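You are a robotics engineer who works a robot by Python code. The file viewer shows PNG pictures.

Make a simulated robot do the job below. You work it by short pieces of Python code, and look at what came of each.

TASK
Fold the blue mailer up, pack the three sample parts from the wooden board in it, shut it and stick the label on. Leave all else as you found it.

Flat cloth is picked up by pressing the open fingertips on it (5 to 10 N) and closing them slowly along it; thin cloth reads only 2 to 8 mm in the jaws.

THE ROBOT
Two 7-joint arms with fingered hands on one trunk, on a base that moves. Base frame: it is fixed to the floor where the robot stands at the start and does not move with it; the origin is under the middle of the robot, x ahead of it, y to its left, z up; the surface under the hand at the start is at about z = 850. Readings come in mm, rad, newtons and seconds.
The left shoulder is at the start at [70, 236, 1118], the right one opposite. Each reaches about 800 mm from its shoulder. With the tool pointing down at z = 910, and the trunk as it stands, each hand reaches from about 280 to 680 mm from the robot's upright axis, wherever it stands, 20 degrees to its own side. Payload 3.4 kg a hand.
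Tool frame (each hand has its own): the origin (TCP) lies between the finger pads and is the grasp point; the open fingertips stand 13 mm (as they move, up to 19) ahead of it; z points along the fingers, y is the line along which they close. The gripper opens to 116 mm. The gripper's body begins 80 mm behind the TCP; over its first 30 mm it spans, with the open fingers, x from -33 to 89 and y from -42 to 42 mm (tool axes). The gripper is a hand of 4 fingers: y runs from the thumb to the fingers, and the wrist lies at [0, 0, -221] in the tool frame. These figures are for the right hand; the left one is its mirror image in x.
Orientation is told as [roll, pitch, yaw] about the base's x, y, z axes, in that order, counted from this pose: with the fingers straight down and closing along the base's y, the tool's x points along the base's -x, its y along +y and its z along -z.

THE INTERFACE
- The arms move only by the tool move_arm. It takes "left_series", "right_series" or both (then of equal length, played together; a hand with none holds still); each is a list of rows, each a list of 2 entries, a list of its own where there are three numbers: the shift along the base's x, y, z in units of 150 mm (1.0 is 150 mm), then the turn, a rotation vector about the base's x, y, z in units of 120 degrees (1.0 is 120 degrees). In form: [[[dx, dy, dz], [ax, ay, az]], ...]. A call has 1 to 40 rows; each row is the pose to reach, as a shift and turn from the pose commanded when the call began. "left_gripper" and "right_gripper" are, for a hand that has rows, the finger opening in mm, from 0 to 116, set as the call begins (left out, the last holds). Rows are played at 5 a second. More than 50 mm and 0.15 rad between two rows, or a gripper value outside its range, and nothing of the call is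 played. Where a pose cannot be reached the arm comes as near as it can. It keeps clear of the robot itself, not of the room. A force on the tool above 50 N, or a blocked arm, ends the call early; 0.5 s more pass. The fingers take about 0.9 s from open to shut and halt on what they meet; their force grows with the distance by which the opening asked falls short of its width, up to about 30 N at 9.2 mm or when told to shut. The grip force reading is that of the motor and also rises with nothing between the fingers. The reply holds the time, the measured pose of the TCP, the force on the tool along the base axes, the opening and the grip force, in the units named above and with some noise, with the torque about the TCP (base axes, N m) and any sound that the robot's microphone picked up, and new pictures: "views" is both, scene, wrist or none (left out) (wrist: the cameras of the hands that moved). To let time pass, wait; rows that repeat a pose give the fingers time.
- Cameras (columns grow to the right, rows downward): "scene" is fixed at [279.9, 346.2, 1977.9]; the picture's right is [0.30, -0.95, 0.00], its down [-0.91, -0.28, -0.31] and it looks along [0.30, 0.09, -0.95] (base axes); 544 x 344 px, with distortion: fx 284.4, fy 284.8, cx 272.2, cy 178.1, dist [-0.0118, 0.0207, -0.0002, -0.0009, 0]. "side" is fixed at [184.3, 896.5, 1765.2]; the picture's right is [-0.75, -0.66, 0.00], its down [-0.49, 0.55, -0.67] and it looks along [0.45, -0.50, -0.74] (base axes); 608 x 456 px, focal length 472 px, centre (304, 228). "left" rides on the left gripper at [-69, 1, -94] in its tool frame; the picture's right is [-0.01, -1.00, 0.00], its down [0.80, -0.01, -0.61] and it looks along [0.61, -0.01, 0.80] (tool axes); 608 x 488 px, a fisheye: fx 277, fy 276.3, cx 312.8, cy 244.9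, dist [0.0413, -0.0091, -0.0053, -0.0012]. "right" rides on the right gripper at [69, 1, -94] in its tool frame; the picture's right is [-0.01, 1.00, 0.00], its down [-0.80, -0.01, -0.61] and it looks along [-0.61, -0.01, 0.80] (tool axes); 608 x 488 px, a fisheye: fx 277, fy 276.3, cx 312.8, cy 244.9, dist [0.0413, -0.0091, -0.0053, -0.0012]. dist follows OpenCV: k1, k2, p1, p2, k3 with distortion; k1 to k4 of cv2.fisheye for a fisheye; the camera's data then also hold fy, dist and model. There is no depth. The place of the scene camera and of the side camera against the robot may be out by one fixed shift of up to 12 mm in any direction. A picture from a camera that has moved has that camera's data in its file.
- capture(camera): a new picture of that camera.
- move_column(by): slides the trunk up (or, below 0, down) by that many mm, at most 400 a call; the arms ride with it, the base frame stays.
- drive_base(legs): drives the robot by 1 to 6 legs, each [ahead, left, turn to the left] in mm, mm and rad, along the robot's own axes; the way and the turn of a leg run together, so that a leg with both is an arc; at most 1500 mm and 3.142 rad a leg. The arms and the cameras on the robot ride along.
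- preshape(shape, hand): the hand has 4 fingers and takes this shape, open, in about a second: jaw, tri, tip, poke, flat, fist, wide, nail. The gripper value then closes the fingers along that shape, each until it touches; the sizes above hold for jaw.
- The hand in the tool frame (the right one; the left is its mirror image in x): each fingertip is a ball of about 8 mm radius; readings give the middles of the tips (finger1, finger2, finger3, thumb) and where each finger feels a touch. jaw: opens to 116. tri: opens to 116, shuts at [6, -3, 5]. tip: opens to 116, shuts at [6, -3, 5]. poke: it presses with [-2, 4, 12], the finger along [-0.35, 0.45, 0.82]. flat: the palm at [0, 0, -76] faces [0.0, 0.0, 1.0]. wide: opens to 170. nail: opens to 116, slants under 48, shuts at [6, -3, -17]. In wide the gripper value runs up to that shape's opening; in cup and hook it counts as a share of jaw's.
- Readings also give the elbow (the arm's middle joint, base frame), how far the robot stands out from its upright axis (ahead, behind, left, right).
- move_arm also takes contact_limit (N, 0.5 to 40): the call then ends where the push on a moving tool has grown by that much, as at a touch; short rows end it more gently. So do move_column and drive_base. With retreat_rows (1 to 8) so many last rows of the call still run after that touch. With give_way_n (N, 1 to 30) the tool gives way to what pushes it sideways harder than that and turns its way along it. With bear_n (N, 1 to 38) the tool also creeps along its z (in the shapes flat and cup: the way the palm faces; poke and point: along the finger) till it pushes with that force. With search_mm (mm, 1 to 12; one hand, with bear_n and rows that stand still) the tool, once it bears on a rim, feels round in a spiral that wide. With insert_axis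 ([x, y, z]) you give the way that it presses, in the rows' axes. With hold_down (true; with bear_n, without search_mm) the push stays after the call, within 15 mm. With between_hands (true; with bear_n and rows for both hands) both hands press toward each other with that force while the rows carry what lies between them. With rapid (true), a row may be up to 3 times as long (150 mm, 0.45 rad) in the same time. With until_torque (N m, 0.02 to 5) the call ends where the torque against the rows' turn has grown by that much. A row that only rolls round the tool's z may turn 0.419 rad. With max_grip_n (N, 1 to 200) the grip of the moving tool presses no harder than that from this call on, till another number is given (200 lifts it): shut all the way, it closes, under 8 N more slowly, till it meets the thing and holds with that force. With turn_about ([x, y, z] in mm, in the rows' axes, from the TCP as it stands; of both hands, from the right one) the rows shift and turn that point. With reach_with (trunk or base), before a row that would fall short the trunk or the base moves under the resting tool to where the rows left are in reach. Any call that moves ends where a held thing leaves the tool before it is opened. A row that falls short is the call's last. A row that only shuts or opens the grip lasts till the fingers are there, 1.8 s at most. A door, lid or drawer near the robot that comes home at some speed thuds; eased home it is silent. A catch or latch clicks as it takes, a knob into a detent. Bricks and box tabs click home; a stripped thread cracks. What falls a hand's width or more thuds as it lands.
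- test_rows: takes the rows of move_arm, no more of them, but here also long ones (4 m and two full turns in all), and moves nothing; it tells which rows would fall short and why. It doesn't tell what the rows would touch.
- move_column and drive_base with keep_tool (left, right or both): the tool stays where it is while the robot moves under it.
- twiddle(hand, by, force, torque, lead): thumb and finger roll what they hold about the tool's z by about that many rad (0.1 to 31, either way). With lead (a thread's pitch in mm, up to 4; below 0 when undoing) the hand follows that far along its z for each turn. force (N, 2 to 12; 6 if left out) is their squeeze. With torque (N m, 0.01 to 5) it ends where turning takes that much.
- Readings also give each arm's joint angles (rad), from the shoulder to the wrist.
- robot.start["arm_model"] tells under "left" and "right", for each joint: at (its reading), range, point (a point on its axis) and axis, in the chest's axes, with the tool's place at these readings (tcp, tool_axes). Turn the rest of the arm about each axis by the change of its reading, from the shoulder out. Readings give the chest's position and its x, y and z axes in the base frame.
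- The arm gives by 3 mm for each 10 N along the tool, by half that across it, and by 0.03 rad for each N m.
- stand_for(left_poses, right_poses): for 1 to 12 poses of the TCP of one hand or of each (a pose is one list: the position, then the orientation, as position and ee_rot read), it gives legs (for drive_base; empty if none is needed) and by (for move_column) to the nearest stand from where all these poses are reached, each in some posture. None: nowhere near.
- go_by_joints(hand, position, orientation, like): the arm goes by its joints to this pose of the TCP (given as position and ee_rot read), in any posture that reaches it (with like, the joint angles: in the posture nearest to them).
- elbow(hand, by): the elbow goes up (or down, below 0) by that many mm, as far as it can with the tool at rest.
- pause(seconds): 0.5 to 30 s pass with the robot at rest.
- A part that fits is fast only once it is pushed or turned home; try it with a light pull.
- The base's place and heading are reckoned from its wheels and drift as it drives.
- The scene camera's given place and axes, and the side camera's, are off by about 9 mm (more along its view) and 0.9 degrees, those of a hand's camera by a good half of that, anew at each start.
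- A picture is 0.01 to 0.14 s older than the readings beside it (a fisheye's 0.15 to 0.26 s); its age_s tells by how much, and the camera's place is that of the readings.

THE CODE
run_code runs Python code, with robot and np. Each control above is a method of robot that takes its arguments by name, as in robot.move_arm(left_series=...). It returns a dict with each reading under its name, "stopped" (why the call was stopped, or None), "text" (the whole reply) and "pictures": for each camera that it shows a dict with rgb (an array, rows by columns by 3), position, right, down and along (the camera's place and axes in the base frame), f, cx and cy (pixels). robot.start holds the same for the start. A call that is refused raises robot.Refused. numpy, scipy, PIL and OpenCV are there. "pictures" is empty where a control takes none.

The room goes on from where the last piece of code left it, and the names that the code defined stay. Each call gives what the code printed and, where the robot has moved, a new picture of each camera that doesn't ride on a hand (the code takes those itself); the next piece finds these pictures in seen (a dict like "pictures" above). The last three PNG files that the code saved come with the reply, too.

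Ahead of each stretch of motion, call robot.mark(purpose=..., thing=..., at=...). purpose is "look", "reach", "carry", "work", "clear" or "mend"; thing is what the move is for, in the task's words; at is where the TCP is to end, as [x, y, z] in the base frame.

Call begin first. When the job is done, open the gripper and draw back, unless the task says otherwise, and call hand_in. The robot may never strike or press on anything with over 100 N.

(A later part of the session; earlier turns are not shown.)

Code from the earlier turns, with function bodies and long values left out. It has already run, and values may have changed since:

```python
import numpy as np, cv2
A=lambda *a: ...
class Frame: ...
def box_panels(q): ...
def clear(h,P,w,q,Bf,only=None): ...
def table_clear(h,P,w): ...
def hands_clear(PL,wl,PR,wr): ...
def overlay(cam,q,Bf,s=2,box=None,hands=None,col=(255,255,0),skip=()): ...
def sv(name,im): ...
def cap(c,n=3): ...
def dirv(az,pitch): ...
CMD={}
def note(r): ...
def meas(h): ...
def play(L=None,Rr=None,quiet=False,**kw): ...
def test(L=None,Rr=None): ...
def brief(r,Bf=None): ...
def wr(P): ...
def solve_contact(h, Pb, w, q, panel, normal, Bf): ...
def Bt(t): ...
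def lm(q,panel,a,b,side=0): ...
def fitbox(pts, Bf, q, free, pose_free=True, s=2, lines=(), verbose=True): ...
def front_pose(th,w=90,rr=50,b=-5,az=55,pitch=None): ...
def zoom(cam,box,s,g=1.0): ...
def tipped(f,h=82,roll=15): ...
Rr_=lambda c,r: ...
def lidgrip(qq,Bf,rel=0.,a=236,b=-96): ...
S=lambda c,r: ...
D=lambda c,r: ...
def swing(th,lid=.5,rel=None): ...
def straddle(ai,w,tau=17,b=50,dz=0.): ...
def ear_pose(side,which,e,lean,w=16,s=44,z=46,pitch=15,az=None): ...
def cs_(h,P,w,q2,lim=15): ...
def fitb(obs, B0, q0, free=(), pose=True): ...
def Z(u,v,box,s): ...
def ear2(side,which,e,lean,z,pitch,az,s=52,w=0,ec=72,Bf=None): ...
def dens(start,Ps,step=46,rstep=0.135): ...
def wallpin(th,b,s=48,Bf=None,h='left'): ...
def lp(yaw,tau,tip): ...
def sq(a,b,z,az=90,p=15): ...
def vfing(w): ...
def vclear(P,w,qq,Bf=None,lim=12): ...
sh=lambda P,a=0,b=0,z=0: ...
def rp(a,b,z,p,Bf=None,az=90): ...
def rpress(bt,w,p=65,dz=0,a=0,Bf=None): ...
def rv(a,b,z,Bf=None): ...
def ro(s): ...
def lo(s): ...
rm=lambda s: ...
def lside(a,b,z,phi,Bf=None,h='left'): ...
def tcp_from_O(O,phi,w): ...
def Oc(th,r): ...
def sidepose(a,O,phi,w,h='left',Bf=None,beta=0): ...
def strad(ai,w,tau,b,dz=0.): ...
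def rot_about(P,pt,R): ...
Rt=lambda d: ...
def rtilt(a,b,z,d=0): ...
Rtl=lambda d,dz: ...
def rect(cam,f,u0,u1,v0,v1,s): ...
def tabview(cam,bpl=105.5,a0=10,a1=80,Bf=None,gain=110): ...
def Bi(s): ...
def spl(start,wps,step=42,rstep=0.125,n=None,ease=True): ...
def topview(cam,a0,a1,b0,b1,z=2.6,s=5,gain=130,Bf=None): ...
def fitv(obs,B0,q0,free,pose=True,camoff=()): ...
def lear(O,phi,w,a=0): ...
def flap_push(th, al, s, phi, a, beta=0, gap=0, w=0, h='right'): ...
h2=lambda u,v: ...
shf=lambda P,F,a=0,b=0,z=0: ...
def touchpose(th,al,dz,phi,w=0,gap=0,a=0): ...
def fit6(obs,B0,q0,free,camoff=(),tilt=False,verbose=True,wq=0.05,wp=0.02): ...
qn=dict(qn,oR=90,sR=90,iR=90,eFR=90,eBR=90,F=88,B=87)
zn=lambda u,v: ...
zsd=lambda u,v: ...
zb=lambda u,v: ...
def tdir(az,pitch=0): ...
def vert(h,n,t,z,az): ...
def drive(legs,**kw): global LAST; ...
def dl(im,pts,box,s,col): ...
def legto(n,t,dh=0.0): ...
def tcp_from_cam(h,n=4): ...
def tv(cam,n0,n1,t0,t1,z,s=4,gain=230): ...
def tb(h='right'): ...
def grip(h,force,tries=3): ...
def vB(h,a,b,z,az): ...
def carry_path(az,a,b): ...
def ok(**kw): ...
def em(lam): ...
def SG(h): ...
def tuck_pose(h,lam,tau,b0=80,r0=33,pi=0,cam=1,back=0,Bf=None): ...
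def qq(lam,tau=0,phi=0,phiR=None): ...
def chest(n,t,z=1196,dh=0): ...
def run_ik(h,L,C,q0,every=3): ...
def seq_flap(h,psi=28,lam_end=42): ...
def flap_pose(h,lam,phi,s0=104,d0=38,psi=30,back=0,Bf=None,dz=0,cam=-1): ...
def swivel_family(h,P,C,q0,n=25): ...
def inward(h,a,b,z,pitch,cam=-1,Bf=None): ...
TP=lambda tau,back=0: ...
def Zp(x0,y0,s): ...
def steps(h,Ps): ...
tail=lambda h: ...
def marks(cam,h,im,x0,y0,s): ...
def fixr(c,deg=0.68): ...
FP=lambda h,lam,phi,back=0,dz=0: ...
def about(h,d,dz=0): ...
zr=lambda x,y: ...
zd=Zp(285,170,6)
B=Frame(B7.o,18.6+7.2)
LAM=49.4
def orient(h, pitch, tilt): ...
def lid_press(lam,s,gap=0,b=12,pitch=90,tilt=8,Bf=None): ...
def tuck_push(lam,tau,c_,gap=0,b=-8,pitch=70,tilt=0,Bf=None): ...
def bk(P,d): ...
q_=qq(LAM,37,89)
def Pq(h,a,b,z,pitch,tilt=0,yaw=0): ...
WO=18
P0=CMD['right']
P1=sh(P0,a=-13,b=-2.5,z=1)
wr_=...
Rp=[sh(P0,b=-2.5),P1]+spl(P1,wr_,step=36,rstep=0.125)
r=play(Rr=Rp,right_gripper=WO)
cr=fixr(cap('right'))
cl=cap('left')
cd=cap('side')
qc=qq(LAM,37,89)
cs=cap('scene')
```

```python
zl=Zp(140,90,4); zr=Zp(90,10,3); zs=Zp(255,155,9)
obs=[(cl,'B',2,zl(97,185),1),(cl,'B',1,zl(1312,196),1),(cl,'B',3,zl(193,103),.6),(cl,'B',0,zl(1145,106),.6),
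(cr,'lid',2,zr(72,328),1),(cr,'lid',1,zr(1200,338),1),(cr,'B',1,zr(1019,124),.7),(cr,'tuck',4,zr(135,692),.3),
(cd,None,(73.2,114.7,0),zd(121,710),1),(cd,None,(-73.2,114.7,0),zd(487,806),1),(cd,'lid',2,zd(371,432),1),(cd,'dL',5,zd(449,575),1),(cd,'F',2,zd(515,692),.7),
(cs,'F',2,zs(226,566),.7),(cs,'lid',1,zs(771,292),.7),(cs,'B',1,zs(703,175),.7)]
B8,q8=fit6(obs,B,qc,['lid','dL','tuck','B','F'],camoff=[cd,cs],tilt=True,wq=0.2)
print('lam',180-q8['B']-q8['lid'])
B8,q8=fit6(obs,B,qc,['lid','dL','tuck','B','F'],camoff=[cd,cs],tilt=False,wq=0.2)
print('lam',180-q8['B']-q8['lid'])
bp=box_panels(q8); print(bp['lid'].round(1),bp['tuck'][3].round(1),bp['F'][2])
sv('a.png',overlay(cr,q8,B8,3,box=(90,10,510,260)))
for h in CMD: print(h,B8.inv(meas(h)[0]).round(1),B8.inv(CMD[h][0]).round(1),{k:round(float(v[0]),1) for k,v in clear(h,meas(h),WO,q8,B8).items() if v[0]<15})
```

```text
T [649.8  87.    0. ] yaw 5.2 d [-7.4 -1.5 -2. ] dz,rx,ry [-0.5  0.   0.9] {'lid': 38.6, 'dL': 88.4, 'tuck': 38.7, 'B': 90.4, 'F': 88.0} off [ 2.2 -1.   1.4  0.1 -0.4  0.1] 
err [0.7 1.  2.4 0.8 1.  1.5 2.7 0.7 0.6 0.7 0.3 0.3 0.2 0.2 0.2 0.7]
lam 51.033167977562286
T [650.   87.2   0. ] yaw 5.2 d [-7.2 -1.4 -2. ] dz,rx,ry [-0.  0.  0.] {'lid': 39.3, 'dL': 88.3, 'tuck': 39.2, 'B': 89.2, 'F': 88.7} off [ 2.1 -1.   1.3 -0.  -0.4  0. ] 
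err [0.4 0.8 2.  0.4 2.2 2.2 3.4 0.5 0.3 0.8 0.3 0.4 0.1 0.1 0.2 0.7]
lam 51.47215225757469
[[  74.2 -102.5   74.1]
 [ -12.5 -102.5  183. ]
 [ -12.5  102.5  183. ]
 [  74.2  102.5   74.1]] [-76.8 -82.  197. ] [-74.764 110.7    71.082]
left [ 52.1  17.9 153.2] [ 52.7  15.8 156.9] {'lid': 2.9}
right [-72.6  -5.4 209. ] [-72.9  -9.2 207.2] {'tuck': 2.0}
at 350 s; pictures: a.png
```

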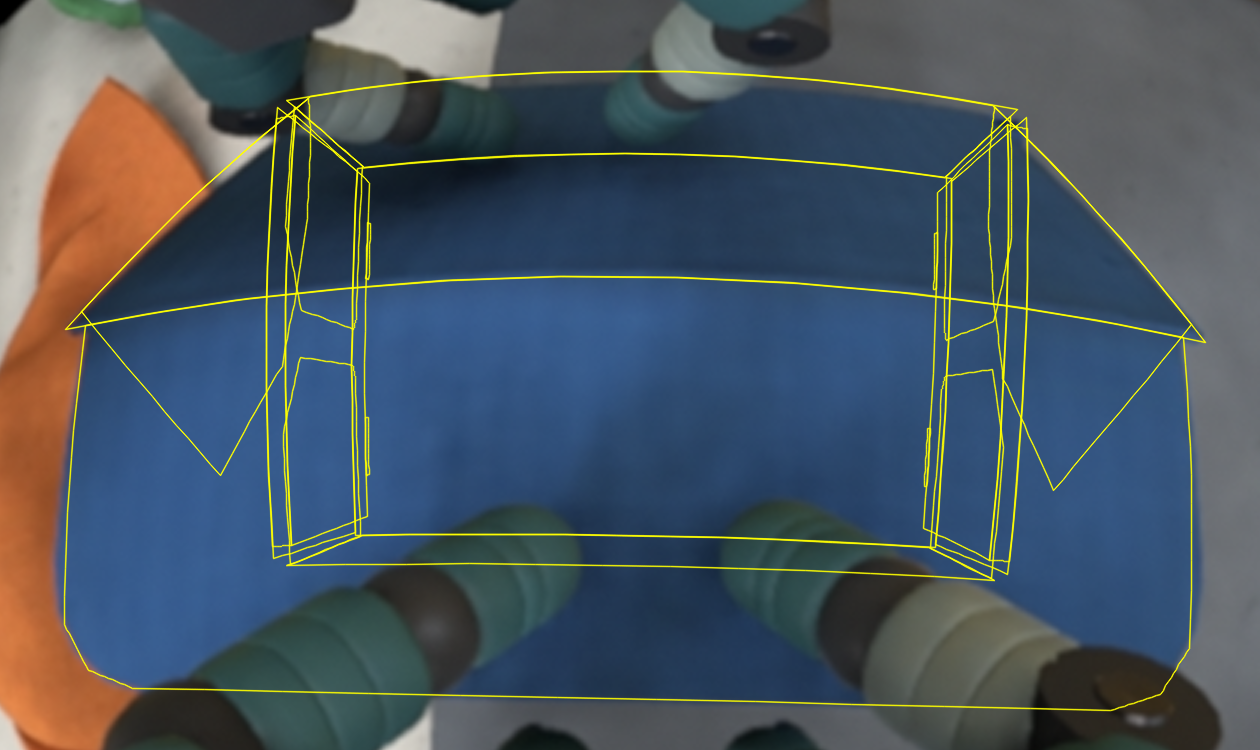

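```python
B=Frame(B8.o,B8.deg); qn['B']=89.7; qn['F']=88.7; HG=A(73.7,0,74); LAM=51.4
L00=CMD['left']; Lref=lid_press(LAM,82)
def LP(lam,s=82): return (L00[0]+lid_press(lam,s)[0]-Lref[0],L00[1])
def RP(lam,tau,c_,gap=0): return sh(tuck_push(lam,tau,c_,gap=gap,b=-6),z=-1)
print(B.inv(RP(LAM,38,50,3)[0]).round(1),B.inv(CMD['right'][0]).round(1))
prof=[(51.4,41,50.5,1),(51,48,50.5,1),(50,56,50,1),(48.5,64,49.5,.8),(47,72,49,.6),(45,80,48,.4),(43,87,47,.2),(40.5,94,46,0),(38,99.5,45,0),(36,103,44.5,0),(35,104,44,0)]
Lp=[LP(l) for l,t,c_,g in prof]; Rp=[RP(*p) for p in prof]
print(steps('left',Lp),steps('right',Rp),min(hands_clear(a,WO,b,WO) for a,b in zip(Lp,Rp)))
if ok(L=Lp,Rr=Rp):
    robot.mark(purpose="work",thing="fold the tuck in and lower the lid",at=[float(x) for x in Rp[-1][0]])
    r=play(L=Lp,Rr=Rp)
    for h in CMD: print(h,r.get(h+'_touch'))
    cr=fixr(cap('right')); cl=cap('left'); cd=cap('side'); qc=qq(35,104,89)
    sv('a.png',overlay(cl,qc,B,3,box=(140,50,500,330))); sv('c.png',np.vstack([zoom(cr,(90,10,510,260),3,0.6),overlay(cr,qc,B,3,box=(90,10,510,260))])); sv('b.png',np.hstack([zoom(cd,(285,170,405,315),6,0.7),overlay(cd,qc,B,6,box=(285,170,405,315))]))
```

```text
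[-78.3  -6.  202.9] [-72.9  -9.2 207.2]
(np.float64(3.6), np.float64(0.0)) (np.float64(11.8), np.float64(0.035)) 25.1
11 rows: every row is in reach
t 353.0 stopped: None ['right_touch: [[22.3, 17.9, 13.2], -, -, [23.0, -19.1, 13.4]]', "left joints allow a turn about the tool's z of: [2.269, -3.665]", "right joints allow a turn about the tool's z of: [2.967, -2.967]", 'stops so far: 1, the hardest at 54 N']
  left box pos [ 33.4  18.  141. ] err [-1.3  2.2 -0.7] 0.002 F [-1.4  0.7 -0.5] T [0.01 0.03 0.02] w 18.9 g 0.2
  right box pos [-85.4  -0.8 114.8] err [-1.3  5.2  2.2] 0.007 F [-2.   0.2  1.4] T [-0.03 -0.04  0.04] w 16.8 g 0.1
left None
right [[22.3, 17.9, 13.2], None, None, [23.0, -19.1, 13.4]]
at 353 s; pictures: scene, side, a.png, c.png, b.png
```

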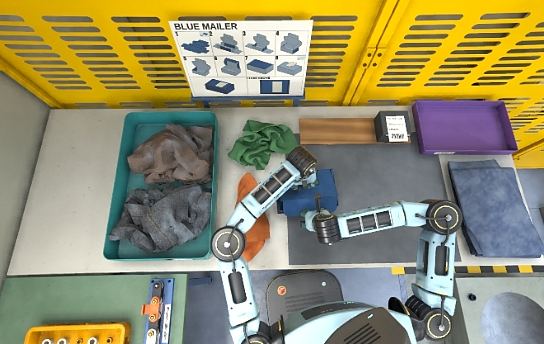

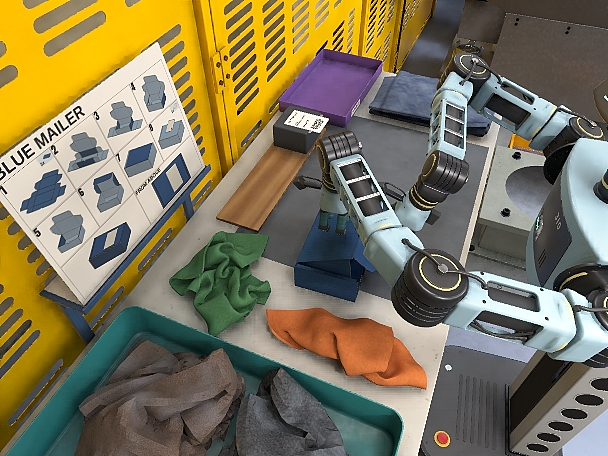

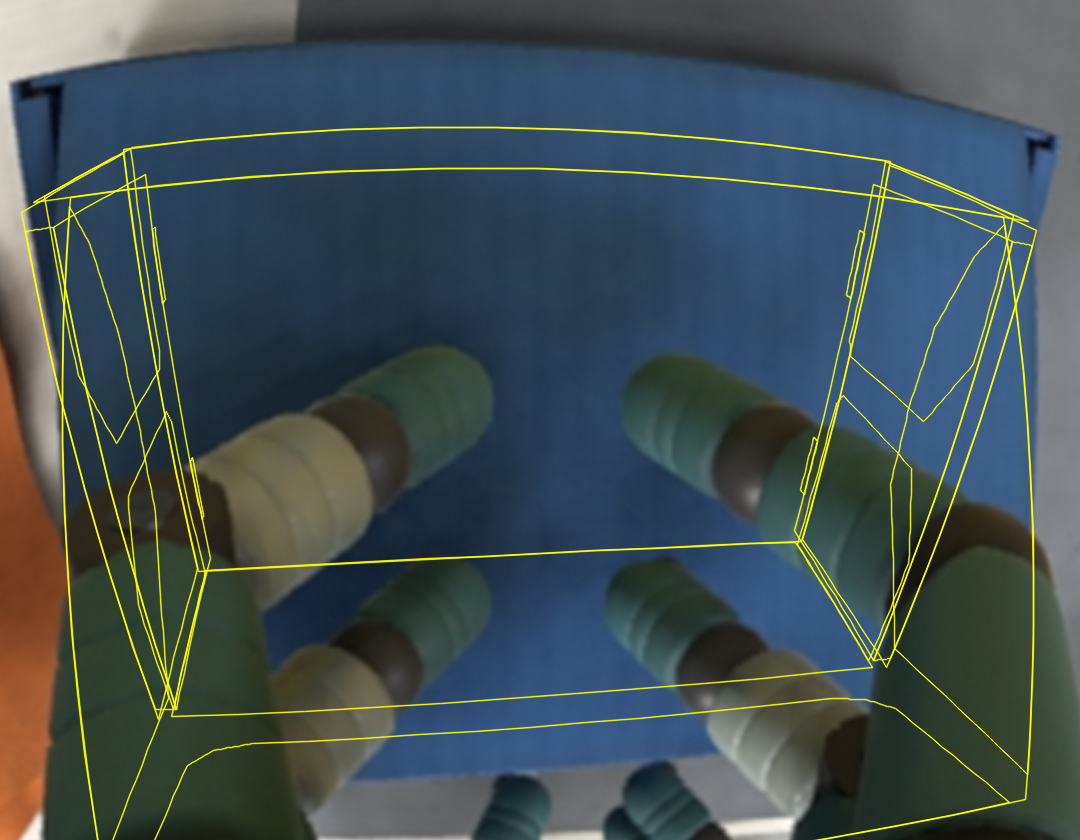

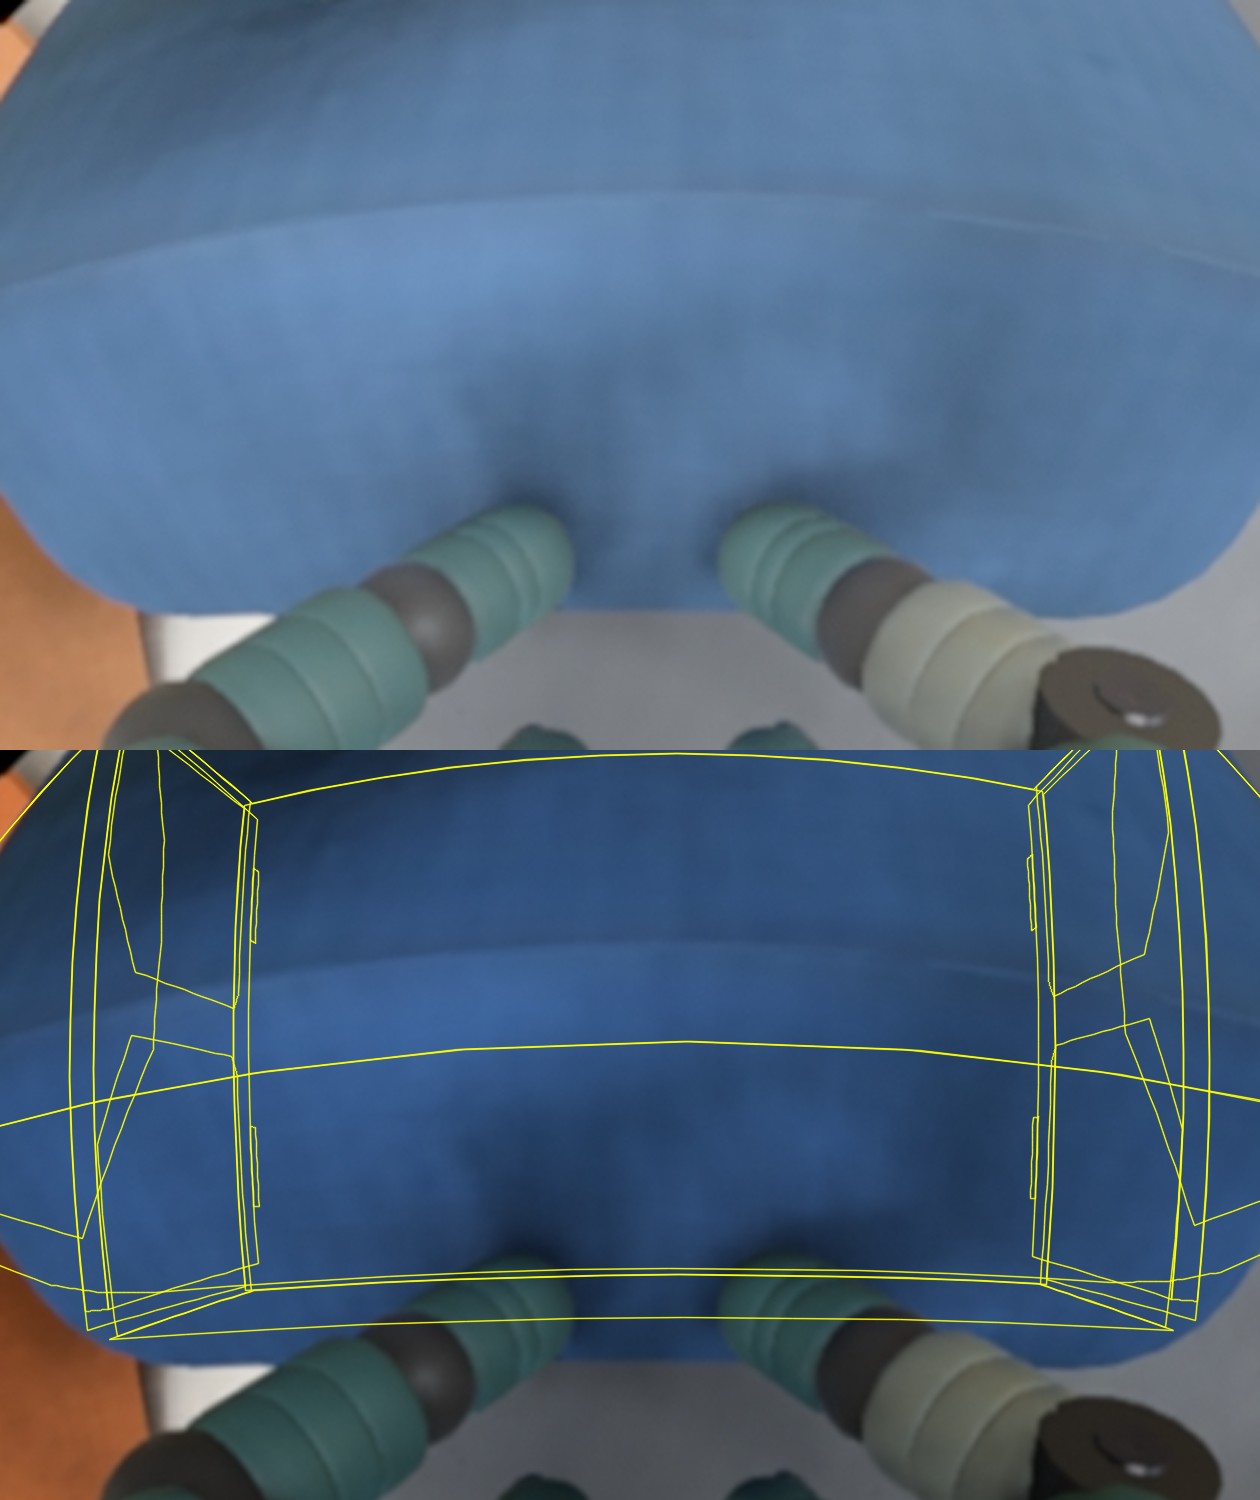

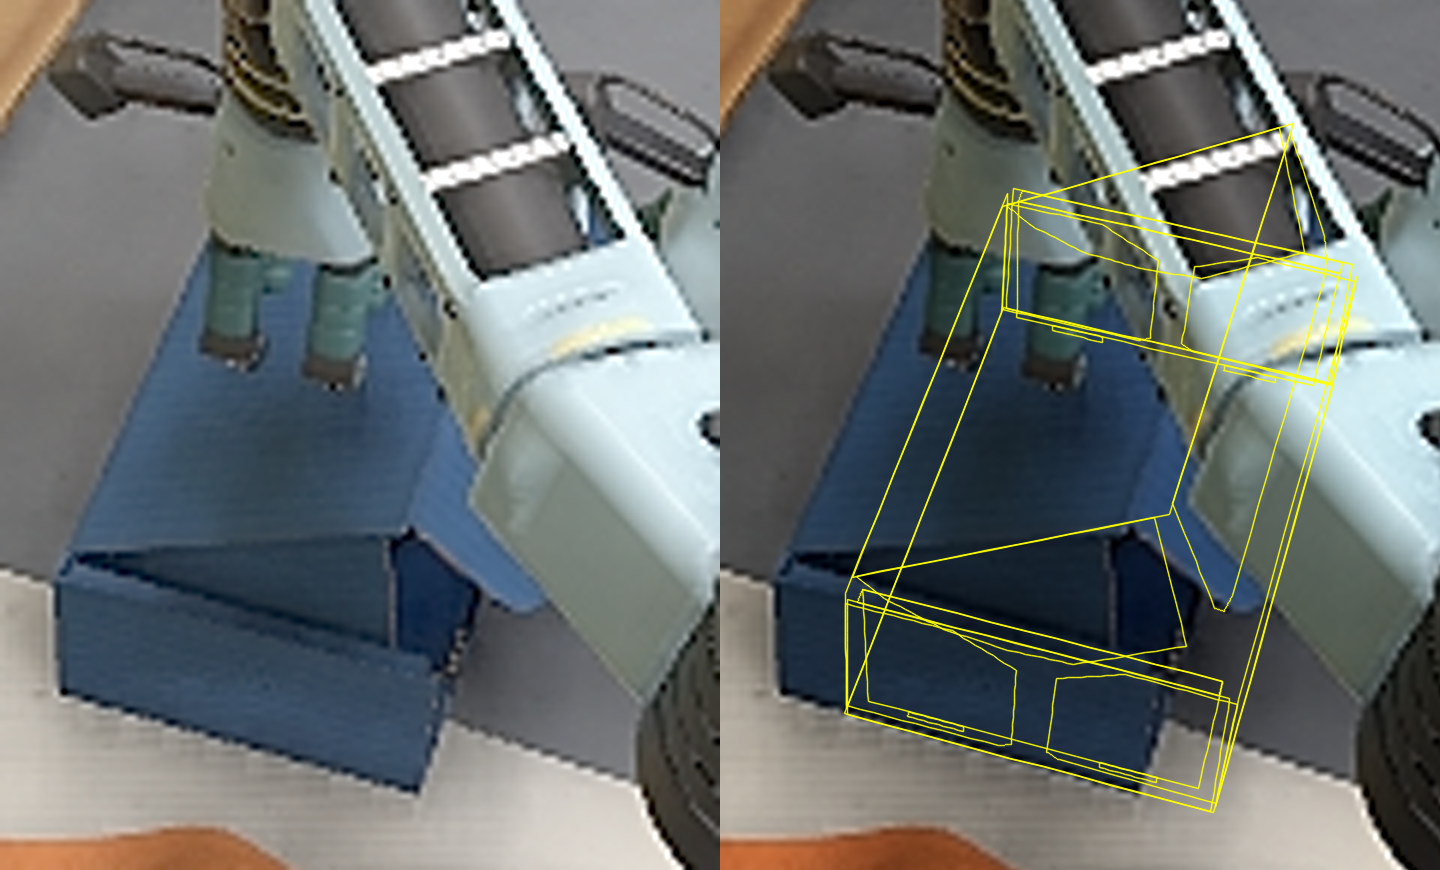

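```python
cs=cap('scene'); sv('c.png',zoom(cs,(255,150,375,225),9,0.7)); sv('a.png',zoom(cl,(120,40,520,400),3,0.6)); sv('b.png',zoom(cr,(0,0,608,300),2,0.6))
zl=Zp(140,50,3)
obs=[(cl,'B',2,zl(22,82),1),(cl,'B',1,zl(1050,135),1),
(cd,None,(73.2,114.7,0),zd(61,692),1),(cd,None,(-73.2,114.7,0),zd(418,792),1),(cd,'lid',2,zd(408,530),1),(cd,'B',2,zd(60,568),.7),(cd,'F',2,zd(448,675),.7),(cd,'tuck',5,zd(515,610),.7),(cd,'dL',6,zd(386,537),.7)]
zr=Zp(90,10,3)
obs+=[(cr,'tuck',4,zr(150,612),.3),(cr,'tuck',3,zr(1100,615),.3)]
B9,q9=fit6(obs,Frame(B.p(27,0,0),B.deg),qq(25,68,89),['lid','tuck'],camoff=[cd],tilt=False,wq=0.05)
print('lam',180-q9['B']-q9['lid']); bp=box_panels(q9); print(bp['lid'][1].round(1),bp['tuck'][3].round(1))
for h in CMD: print(h,B9.inv(meas(h)[0]).round(1),B9.inv(CMD[h][0]).round(1),{k:round(float(v[0]),1) for k,v in clear(h,meas(h),WO,q9,B9).items() if v[0]<25})
```

```text
T [673.5  89.1   0. ] yaw 4.6 d [-3.5 -0.2 -0.7] dz,rx,ry [-0.  0. -0.] {'lid': 63.6, 'tuck': 67.6} off [ 2.3 -0.8  1. ] 
err [0.3 0.4 0.3 1.2 1.2 0.1 0.3 1.7 0.7 0.6 0.2]
lam 26.68982145013983
[ -50.8 -102.5  136.6] [-100.5  -82.    93.5]
left [  9.7  18.3 141. ] [ 11.   16.1 141.7] {'lid': 6.4}
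right [-108.9   -1.9  114.8] [-107.5   -7.   112.6] {'tuck': 0.8}
at 353 s; pictures: c.png, a.png, b.png
```

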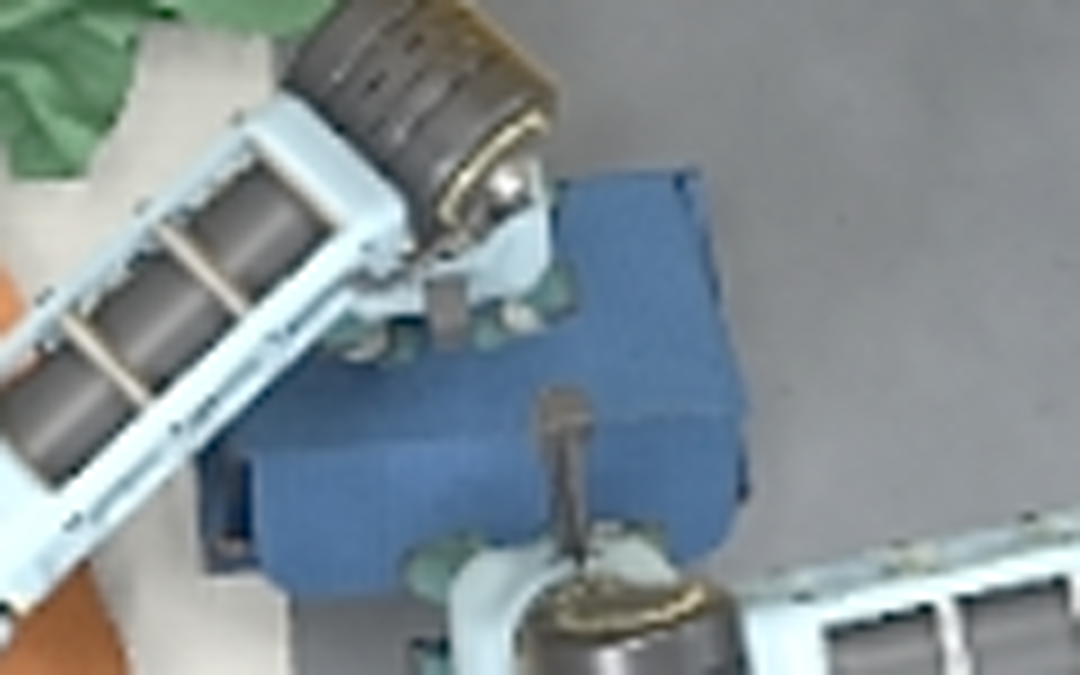

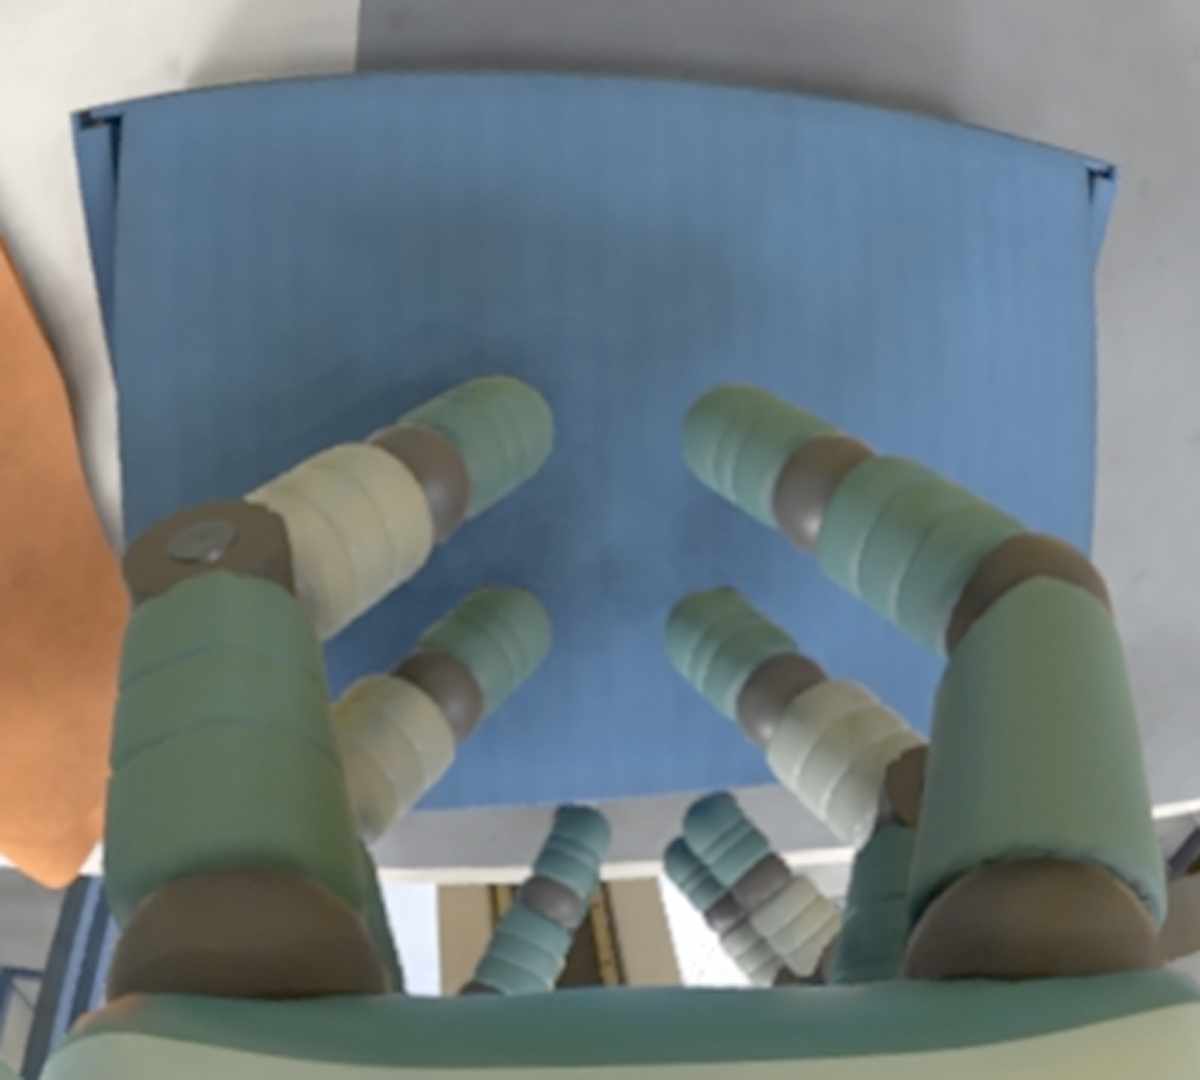

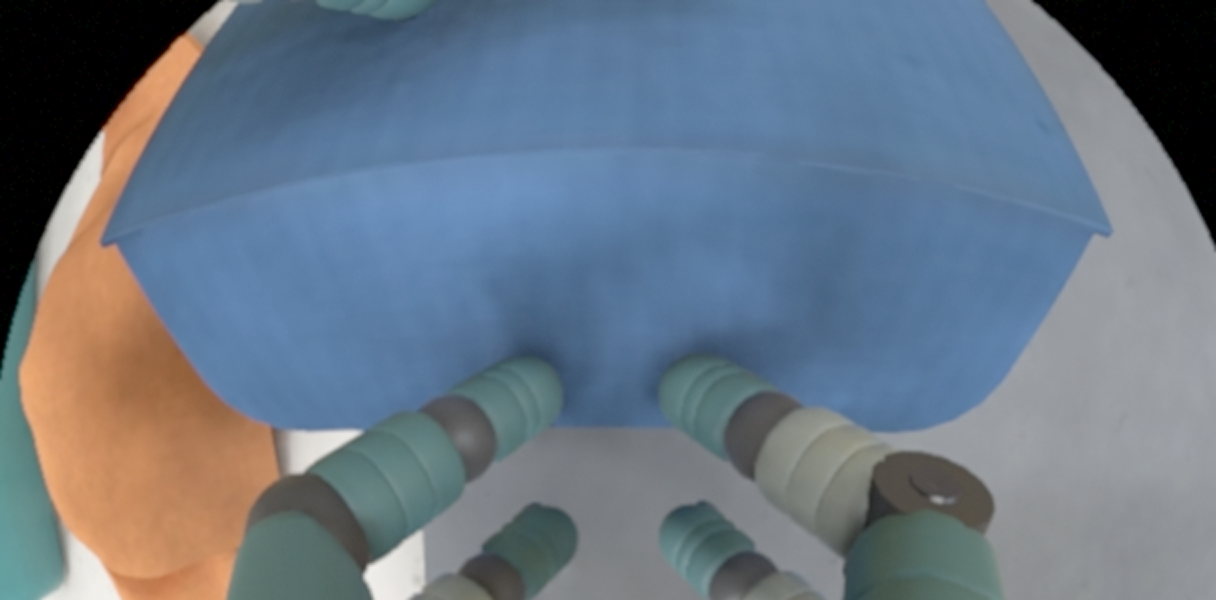

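```python
B=Frame(B9.o,B9.deg); q_=qq(26.7,67.6,89)
def hook(gap,b=16,pitch=72,zb=62):
    R_,z,c=orient('left',pitch,0)
    # near-pair shaft touches the hinge edge (75,75)
    edge=A(75.0,b,75.0); ball=edge+(8.8+gap)*c+z*((75+(8.8+gap)*c[2]-zb)/(-z[2]))
    return B.P(ball-4.3*z+19*c,R_)
wl=[Pq('left',55,16,132,84,4),Pq('left',102,16,108,75),hook(7,zb=76),hook(4)]
Lp=spl(CMD['left'],wl,step=32,rstep=0.1)
for i,P in enumerate(Lp): print(i,B.inv(P[0]).round(0),cs_('left',P,50,q_,14),hands_clear(P,50,CMD['right'],WO))
ok(L=Lp)
def RP(lam,tau,c_,gap=0,pitch=70,b=-10): return sh(tuck_push(lam,tau,c_,gap=gap,b=b,pitch=pitch),a=1,z=-2)
print(B.inv(CMD['right'][0]).round(1),[B.inv(RP(26.7,67.6,c_,0.8)[0]).round(1) for c_ in (46,48,50)])
for p in [(27.5,76,46,.6,74),(28.5,85,44.5,.3,79),(30,95,43,0,84),(30,104,42,0,88),(25,104,42,0,88),(21,101,42,0,88)]:
    P=RP(*p); qq_=qq(p[0],p[1],89); print(p,B.inv(P[0]).round(0),cs_('right',P,WO,qq_,12),hands_clear(hook(0),50,P,WO),box_panels(qq_)['tuck'][3].round(0))
```

```text
0 [ 27.  16. 139.] {'lid': (10.8, 7)} 31.7
1 [ 54.  16. 132.] {} 44.5
2 [ 79.  16. 124.] {} 59.0
3 [101.  16. 110.] {} 73.0
4 [108.  16.  84.] {'B': (7.6, 6), 'lid': (7.6, 6)} 56.8
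5 [109.  16.  72.] {'B': (4.2, 5), 'lid': (4.2, 5)} 52.8
6 rows: every row is in reach
[-107.5   -7.   112.6] [array([-110.4,  -10. ,  109.6]), array([-111.9,  -10. ,  108.3]), array([-113.4,  -10. ,  107. ])]
(27.5, 76, 46, 0.6, 74) [-106.  -10.  107.] {'tuck': (-2.2, 7)} 44.3 [-93. -82.  89.]
(28.5, 85, 44.5, 0.3, 79) [-100.  -10.  107.] {'tuck': (-2.3, 7)} 32.6 [-85. -82.  86.]
(30, 95, 43, 0, 84) [-92. -10. 109.] {'tuck': (-2.3, 7)} 21.3 [-75. -82.  84.]
(30, 104, 42, 0, 88) [-86. -10. 107.] {'lid': (9.1, 3), 'tuck': (-1.9, 7)} 16.7 [-65. -82.  80.]
(25, 104, 42, 0, 88) [-88. -10.  95.] {'F': (11.3, 7), 'lid': (6.5, 3), 'tuck': (-1.7, 7)} 26.0 [-65. -82.  68.]
(21, 101, 42, 0, 88) [-91. -10.  86.] {'F': (1.5, 7), 'lid': (6.0, 3), 'tuck': (-1.6, 7)} 24.3 [-68. -82.  59.]
at 353 s; pictures: scene, side
```

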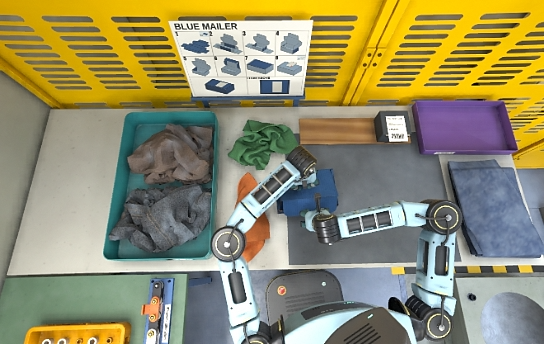

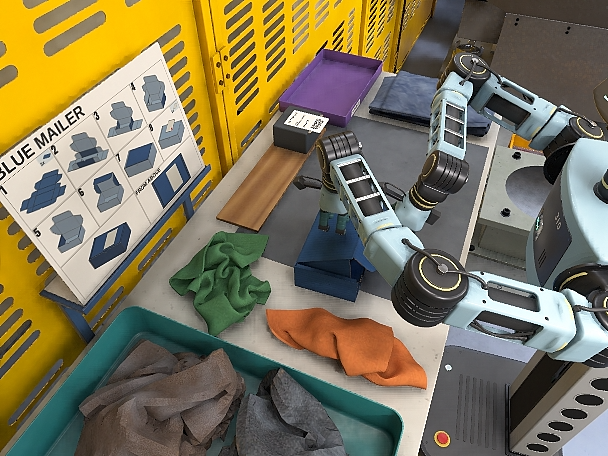

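```python
Lp=Lp+[hook(0)]
robot.mark(purpose="mend",thing="hold the mailer from behind so it can't slide",at=[float(x) for x in Lp[-1][0]])
r=play(L=Lp,left_gripper=50)
for h in CMD: print(h,r.get(h+'_touch'))
cr=fixr(cap('right')); cl=cap('left'); cd=cap('side'); qc=q_
sv('a.png',overlay(cl,qc,B,2)); sv('c.png',overlay(cr,qc,B,2,box=(0,0,608,300))); sv('b.png',np.hstack([zoom(cd,(275,170,395,315),6,0.7),overlay(cd,qc,B,6,box=(275,170,395,315))]))
```

```text
t 354.9 stopped: None ['left_touch: [-, [24.8, 39.2, -8.7], [25.0, -39.3, -9.2], -]', 'right_touch: [[22.7, 18.9, 12.4], -, -, [23.4, -17.5, 14.4]]', "left joints allow a turn about the tool's z of: [2.269, -3.665]", 'stops so far: 1, the hardest at 54 N']
  left box pos [104.   18.2  73.2] err [-1.2  2.2  1.2] 0.004 F [ 3.2 -0.1  1.4] T [-0.05  0.06  0.03] w 50.0 g 0.2
  right box pos [-109.    -2.3  114.9] err [-1.4  4.7  2.3] 0.005 F [-3.2  0.5  3.3] T [-0.   -0.05  0.02] w 18.8 g 0.1
left [None, [24.8, 39.2, -8.7], [25.0, -39.3, -9.2], None]
right [[22.7, 18.9, 12.4], None, None, [23.4, -17.5, 14.4]]
at 355 s; pictures: scene, side, a.png, c.png, b.png
```

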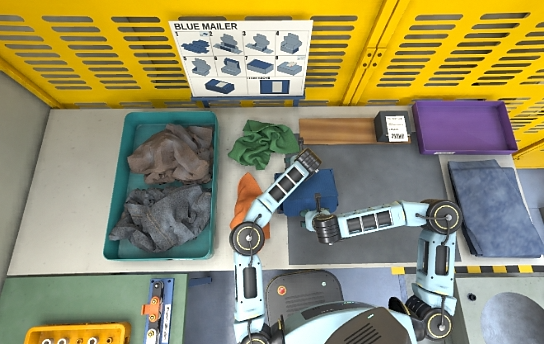

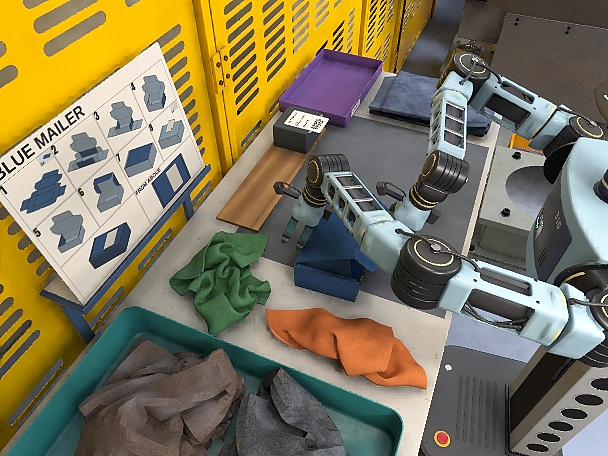

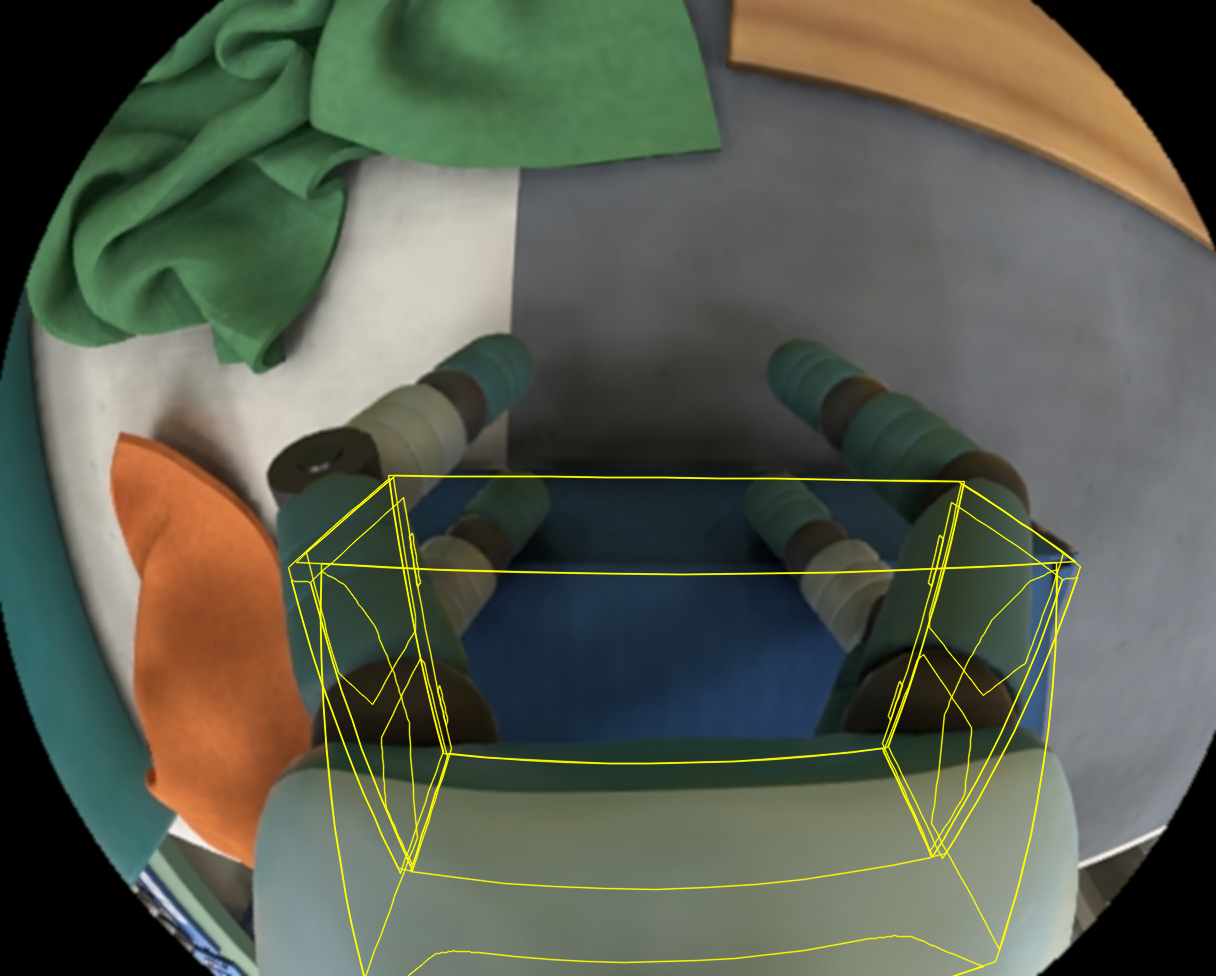

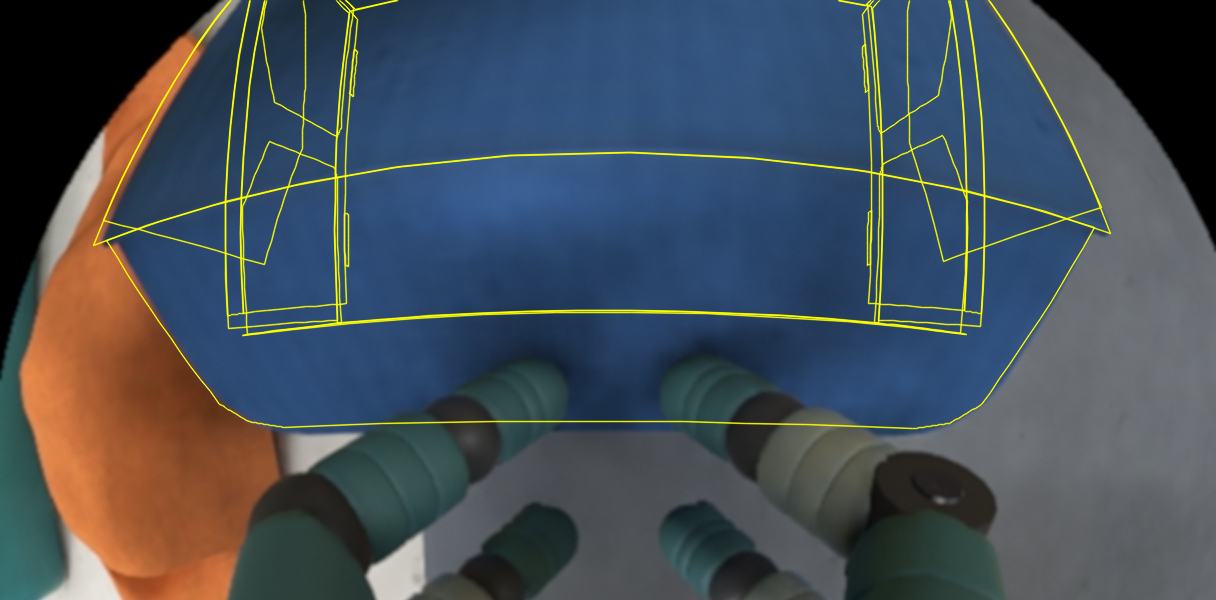

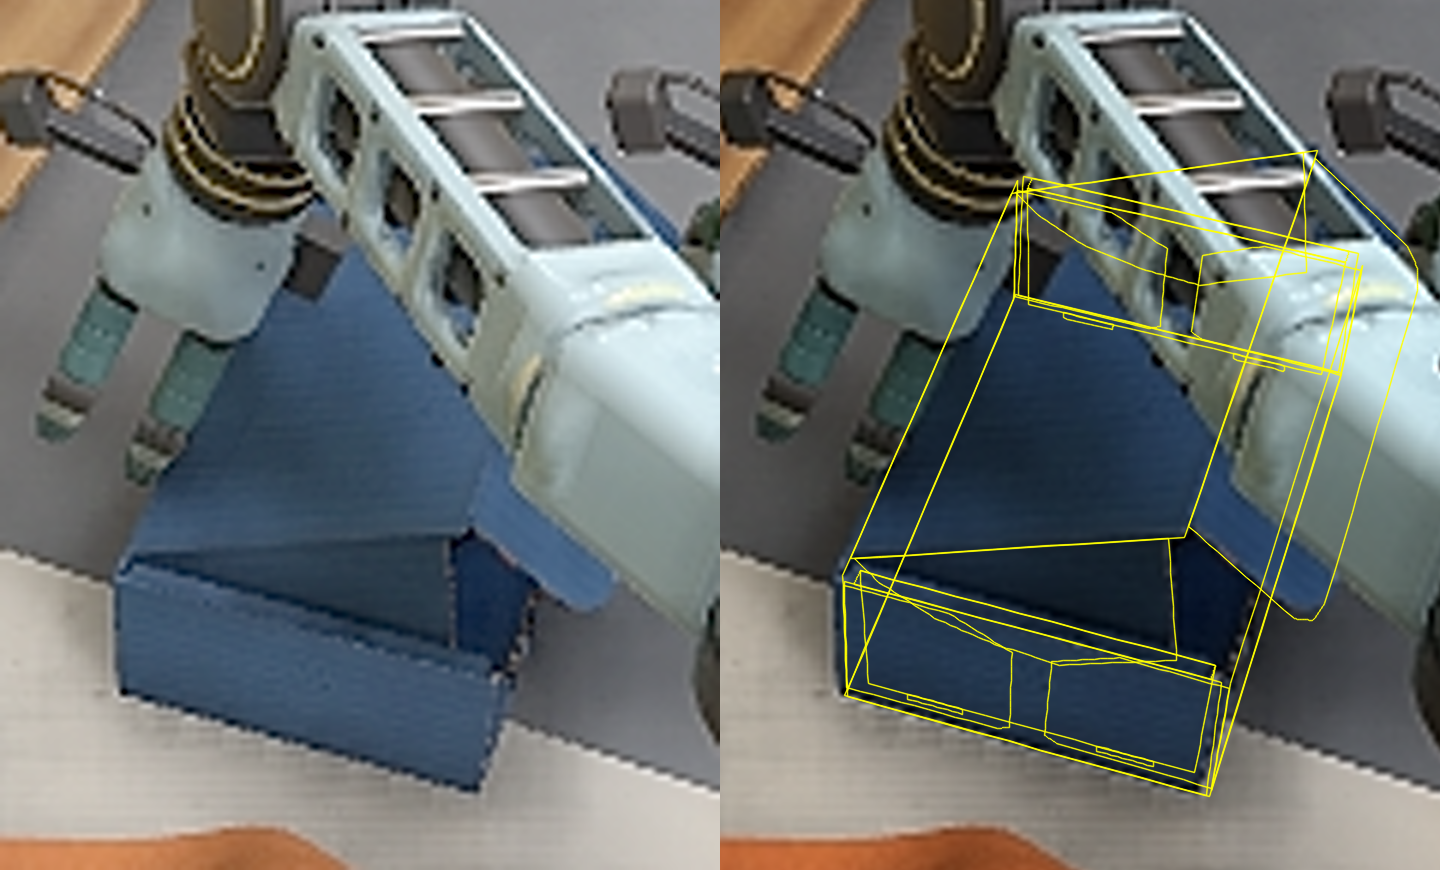

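```python
def RP(lam,tau,c_,gap=0,pitch=70,b=-8): return sh(tuck_push(lam,tau,c_,gap=gap,b=b,pitch=pitch),a=1.3,z=-2)
prof=[(27.2,73,41.5,.7,72.5),(28,80,41,.5,76),(29,87,40,.3,79.5),(30,94,39,0,83),(30.5,100,38.5,0,85),(30.5,103,38,0,86)]
Rp=[RP(*p) for p in prof]
print([B.inv(P[0]).round(0) for P in [CMD['right']]+Rp],hands_clear(CMD['left'],50,Rp[-1],WO))
if ok(Rr=Rp):
    robot.mark(purpose="work",thing="push the tuck in behind the front wall",at=[float(x) for x in Rp[-1][0]])
    r=play(Rr=Rp)
    for h in CMD: print(h,r.get(h+'_touch'))
    cr=fixr(cap('right')); cl=cap('left'); cd=cap('side'); qc=qq(30.5,103,89)
    sv('c.png',np.vstack([zoom(cr,(0,60,608,330),2,0.6),overlay(cr,qc,B,2,box=(0,60,608,330))])); sv('b.png',np.hstack([zoom(cd,(275,170,395,315),6,0.7),overlay(cd,qc,B,6,box=(275,170,395,315))]))
```

```text
[array([-108.,   -7.,  113.]), array([-104.,   -8.,  111.]), array([-100.,   -8.,  111.]), array([-96.,  -8., 111.]), array([-90.,  -8., 113.]), array([-86.,  -8., 112.]), array([-84.,  -8., 112.])] 12.5
6 rows: every row is in reach
t 356.6 stopped: None ['left_touch: [-, [25.0, 39.2, -8.6], [25.7, -38.9, -7.6], -]', 'right_touch: [[22.7, 18.1, 14.4], -, -, [24.0, -17.9, 13.3]]', "right joints allow a turn about the tool's z of: [3.142, -2.793]", 'stops so far: 1, the hardest at 54 N']
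  left box pos [103.9  18.7  73.4] err [-1.3  2.7  1.4] 0.003 F [ 3.  -1.5  0.6] T [0.02 0.04 0.1 ] w 50.2 g 0.1
  right box pos [-85.3  -4.5 114.4] err [-0.8  3.5  2.2] 0.009 F [-5.1  0.2  2.8] T [ 0.02  0.02 -0.03] w 18.3 g 0.1
left [None, [25.0, 39.2, -8.6], [25.7, -38.9, -7.6], None]
right [[22.7, 18.1, 14.4], None, None, [24.0, -17.9, 13.3]]
at 357 s; pictures: scene, side, c.png, b.png
```

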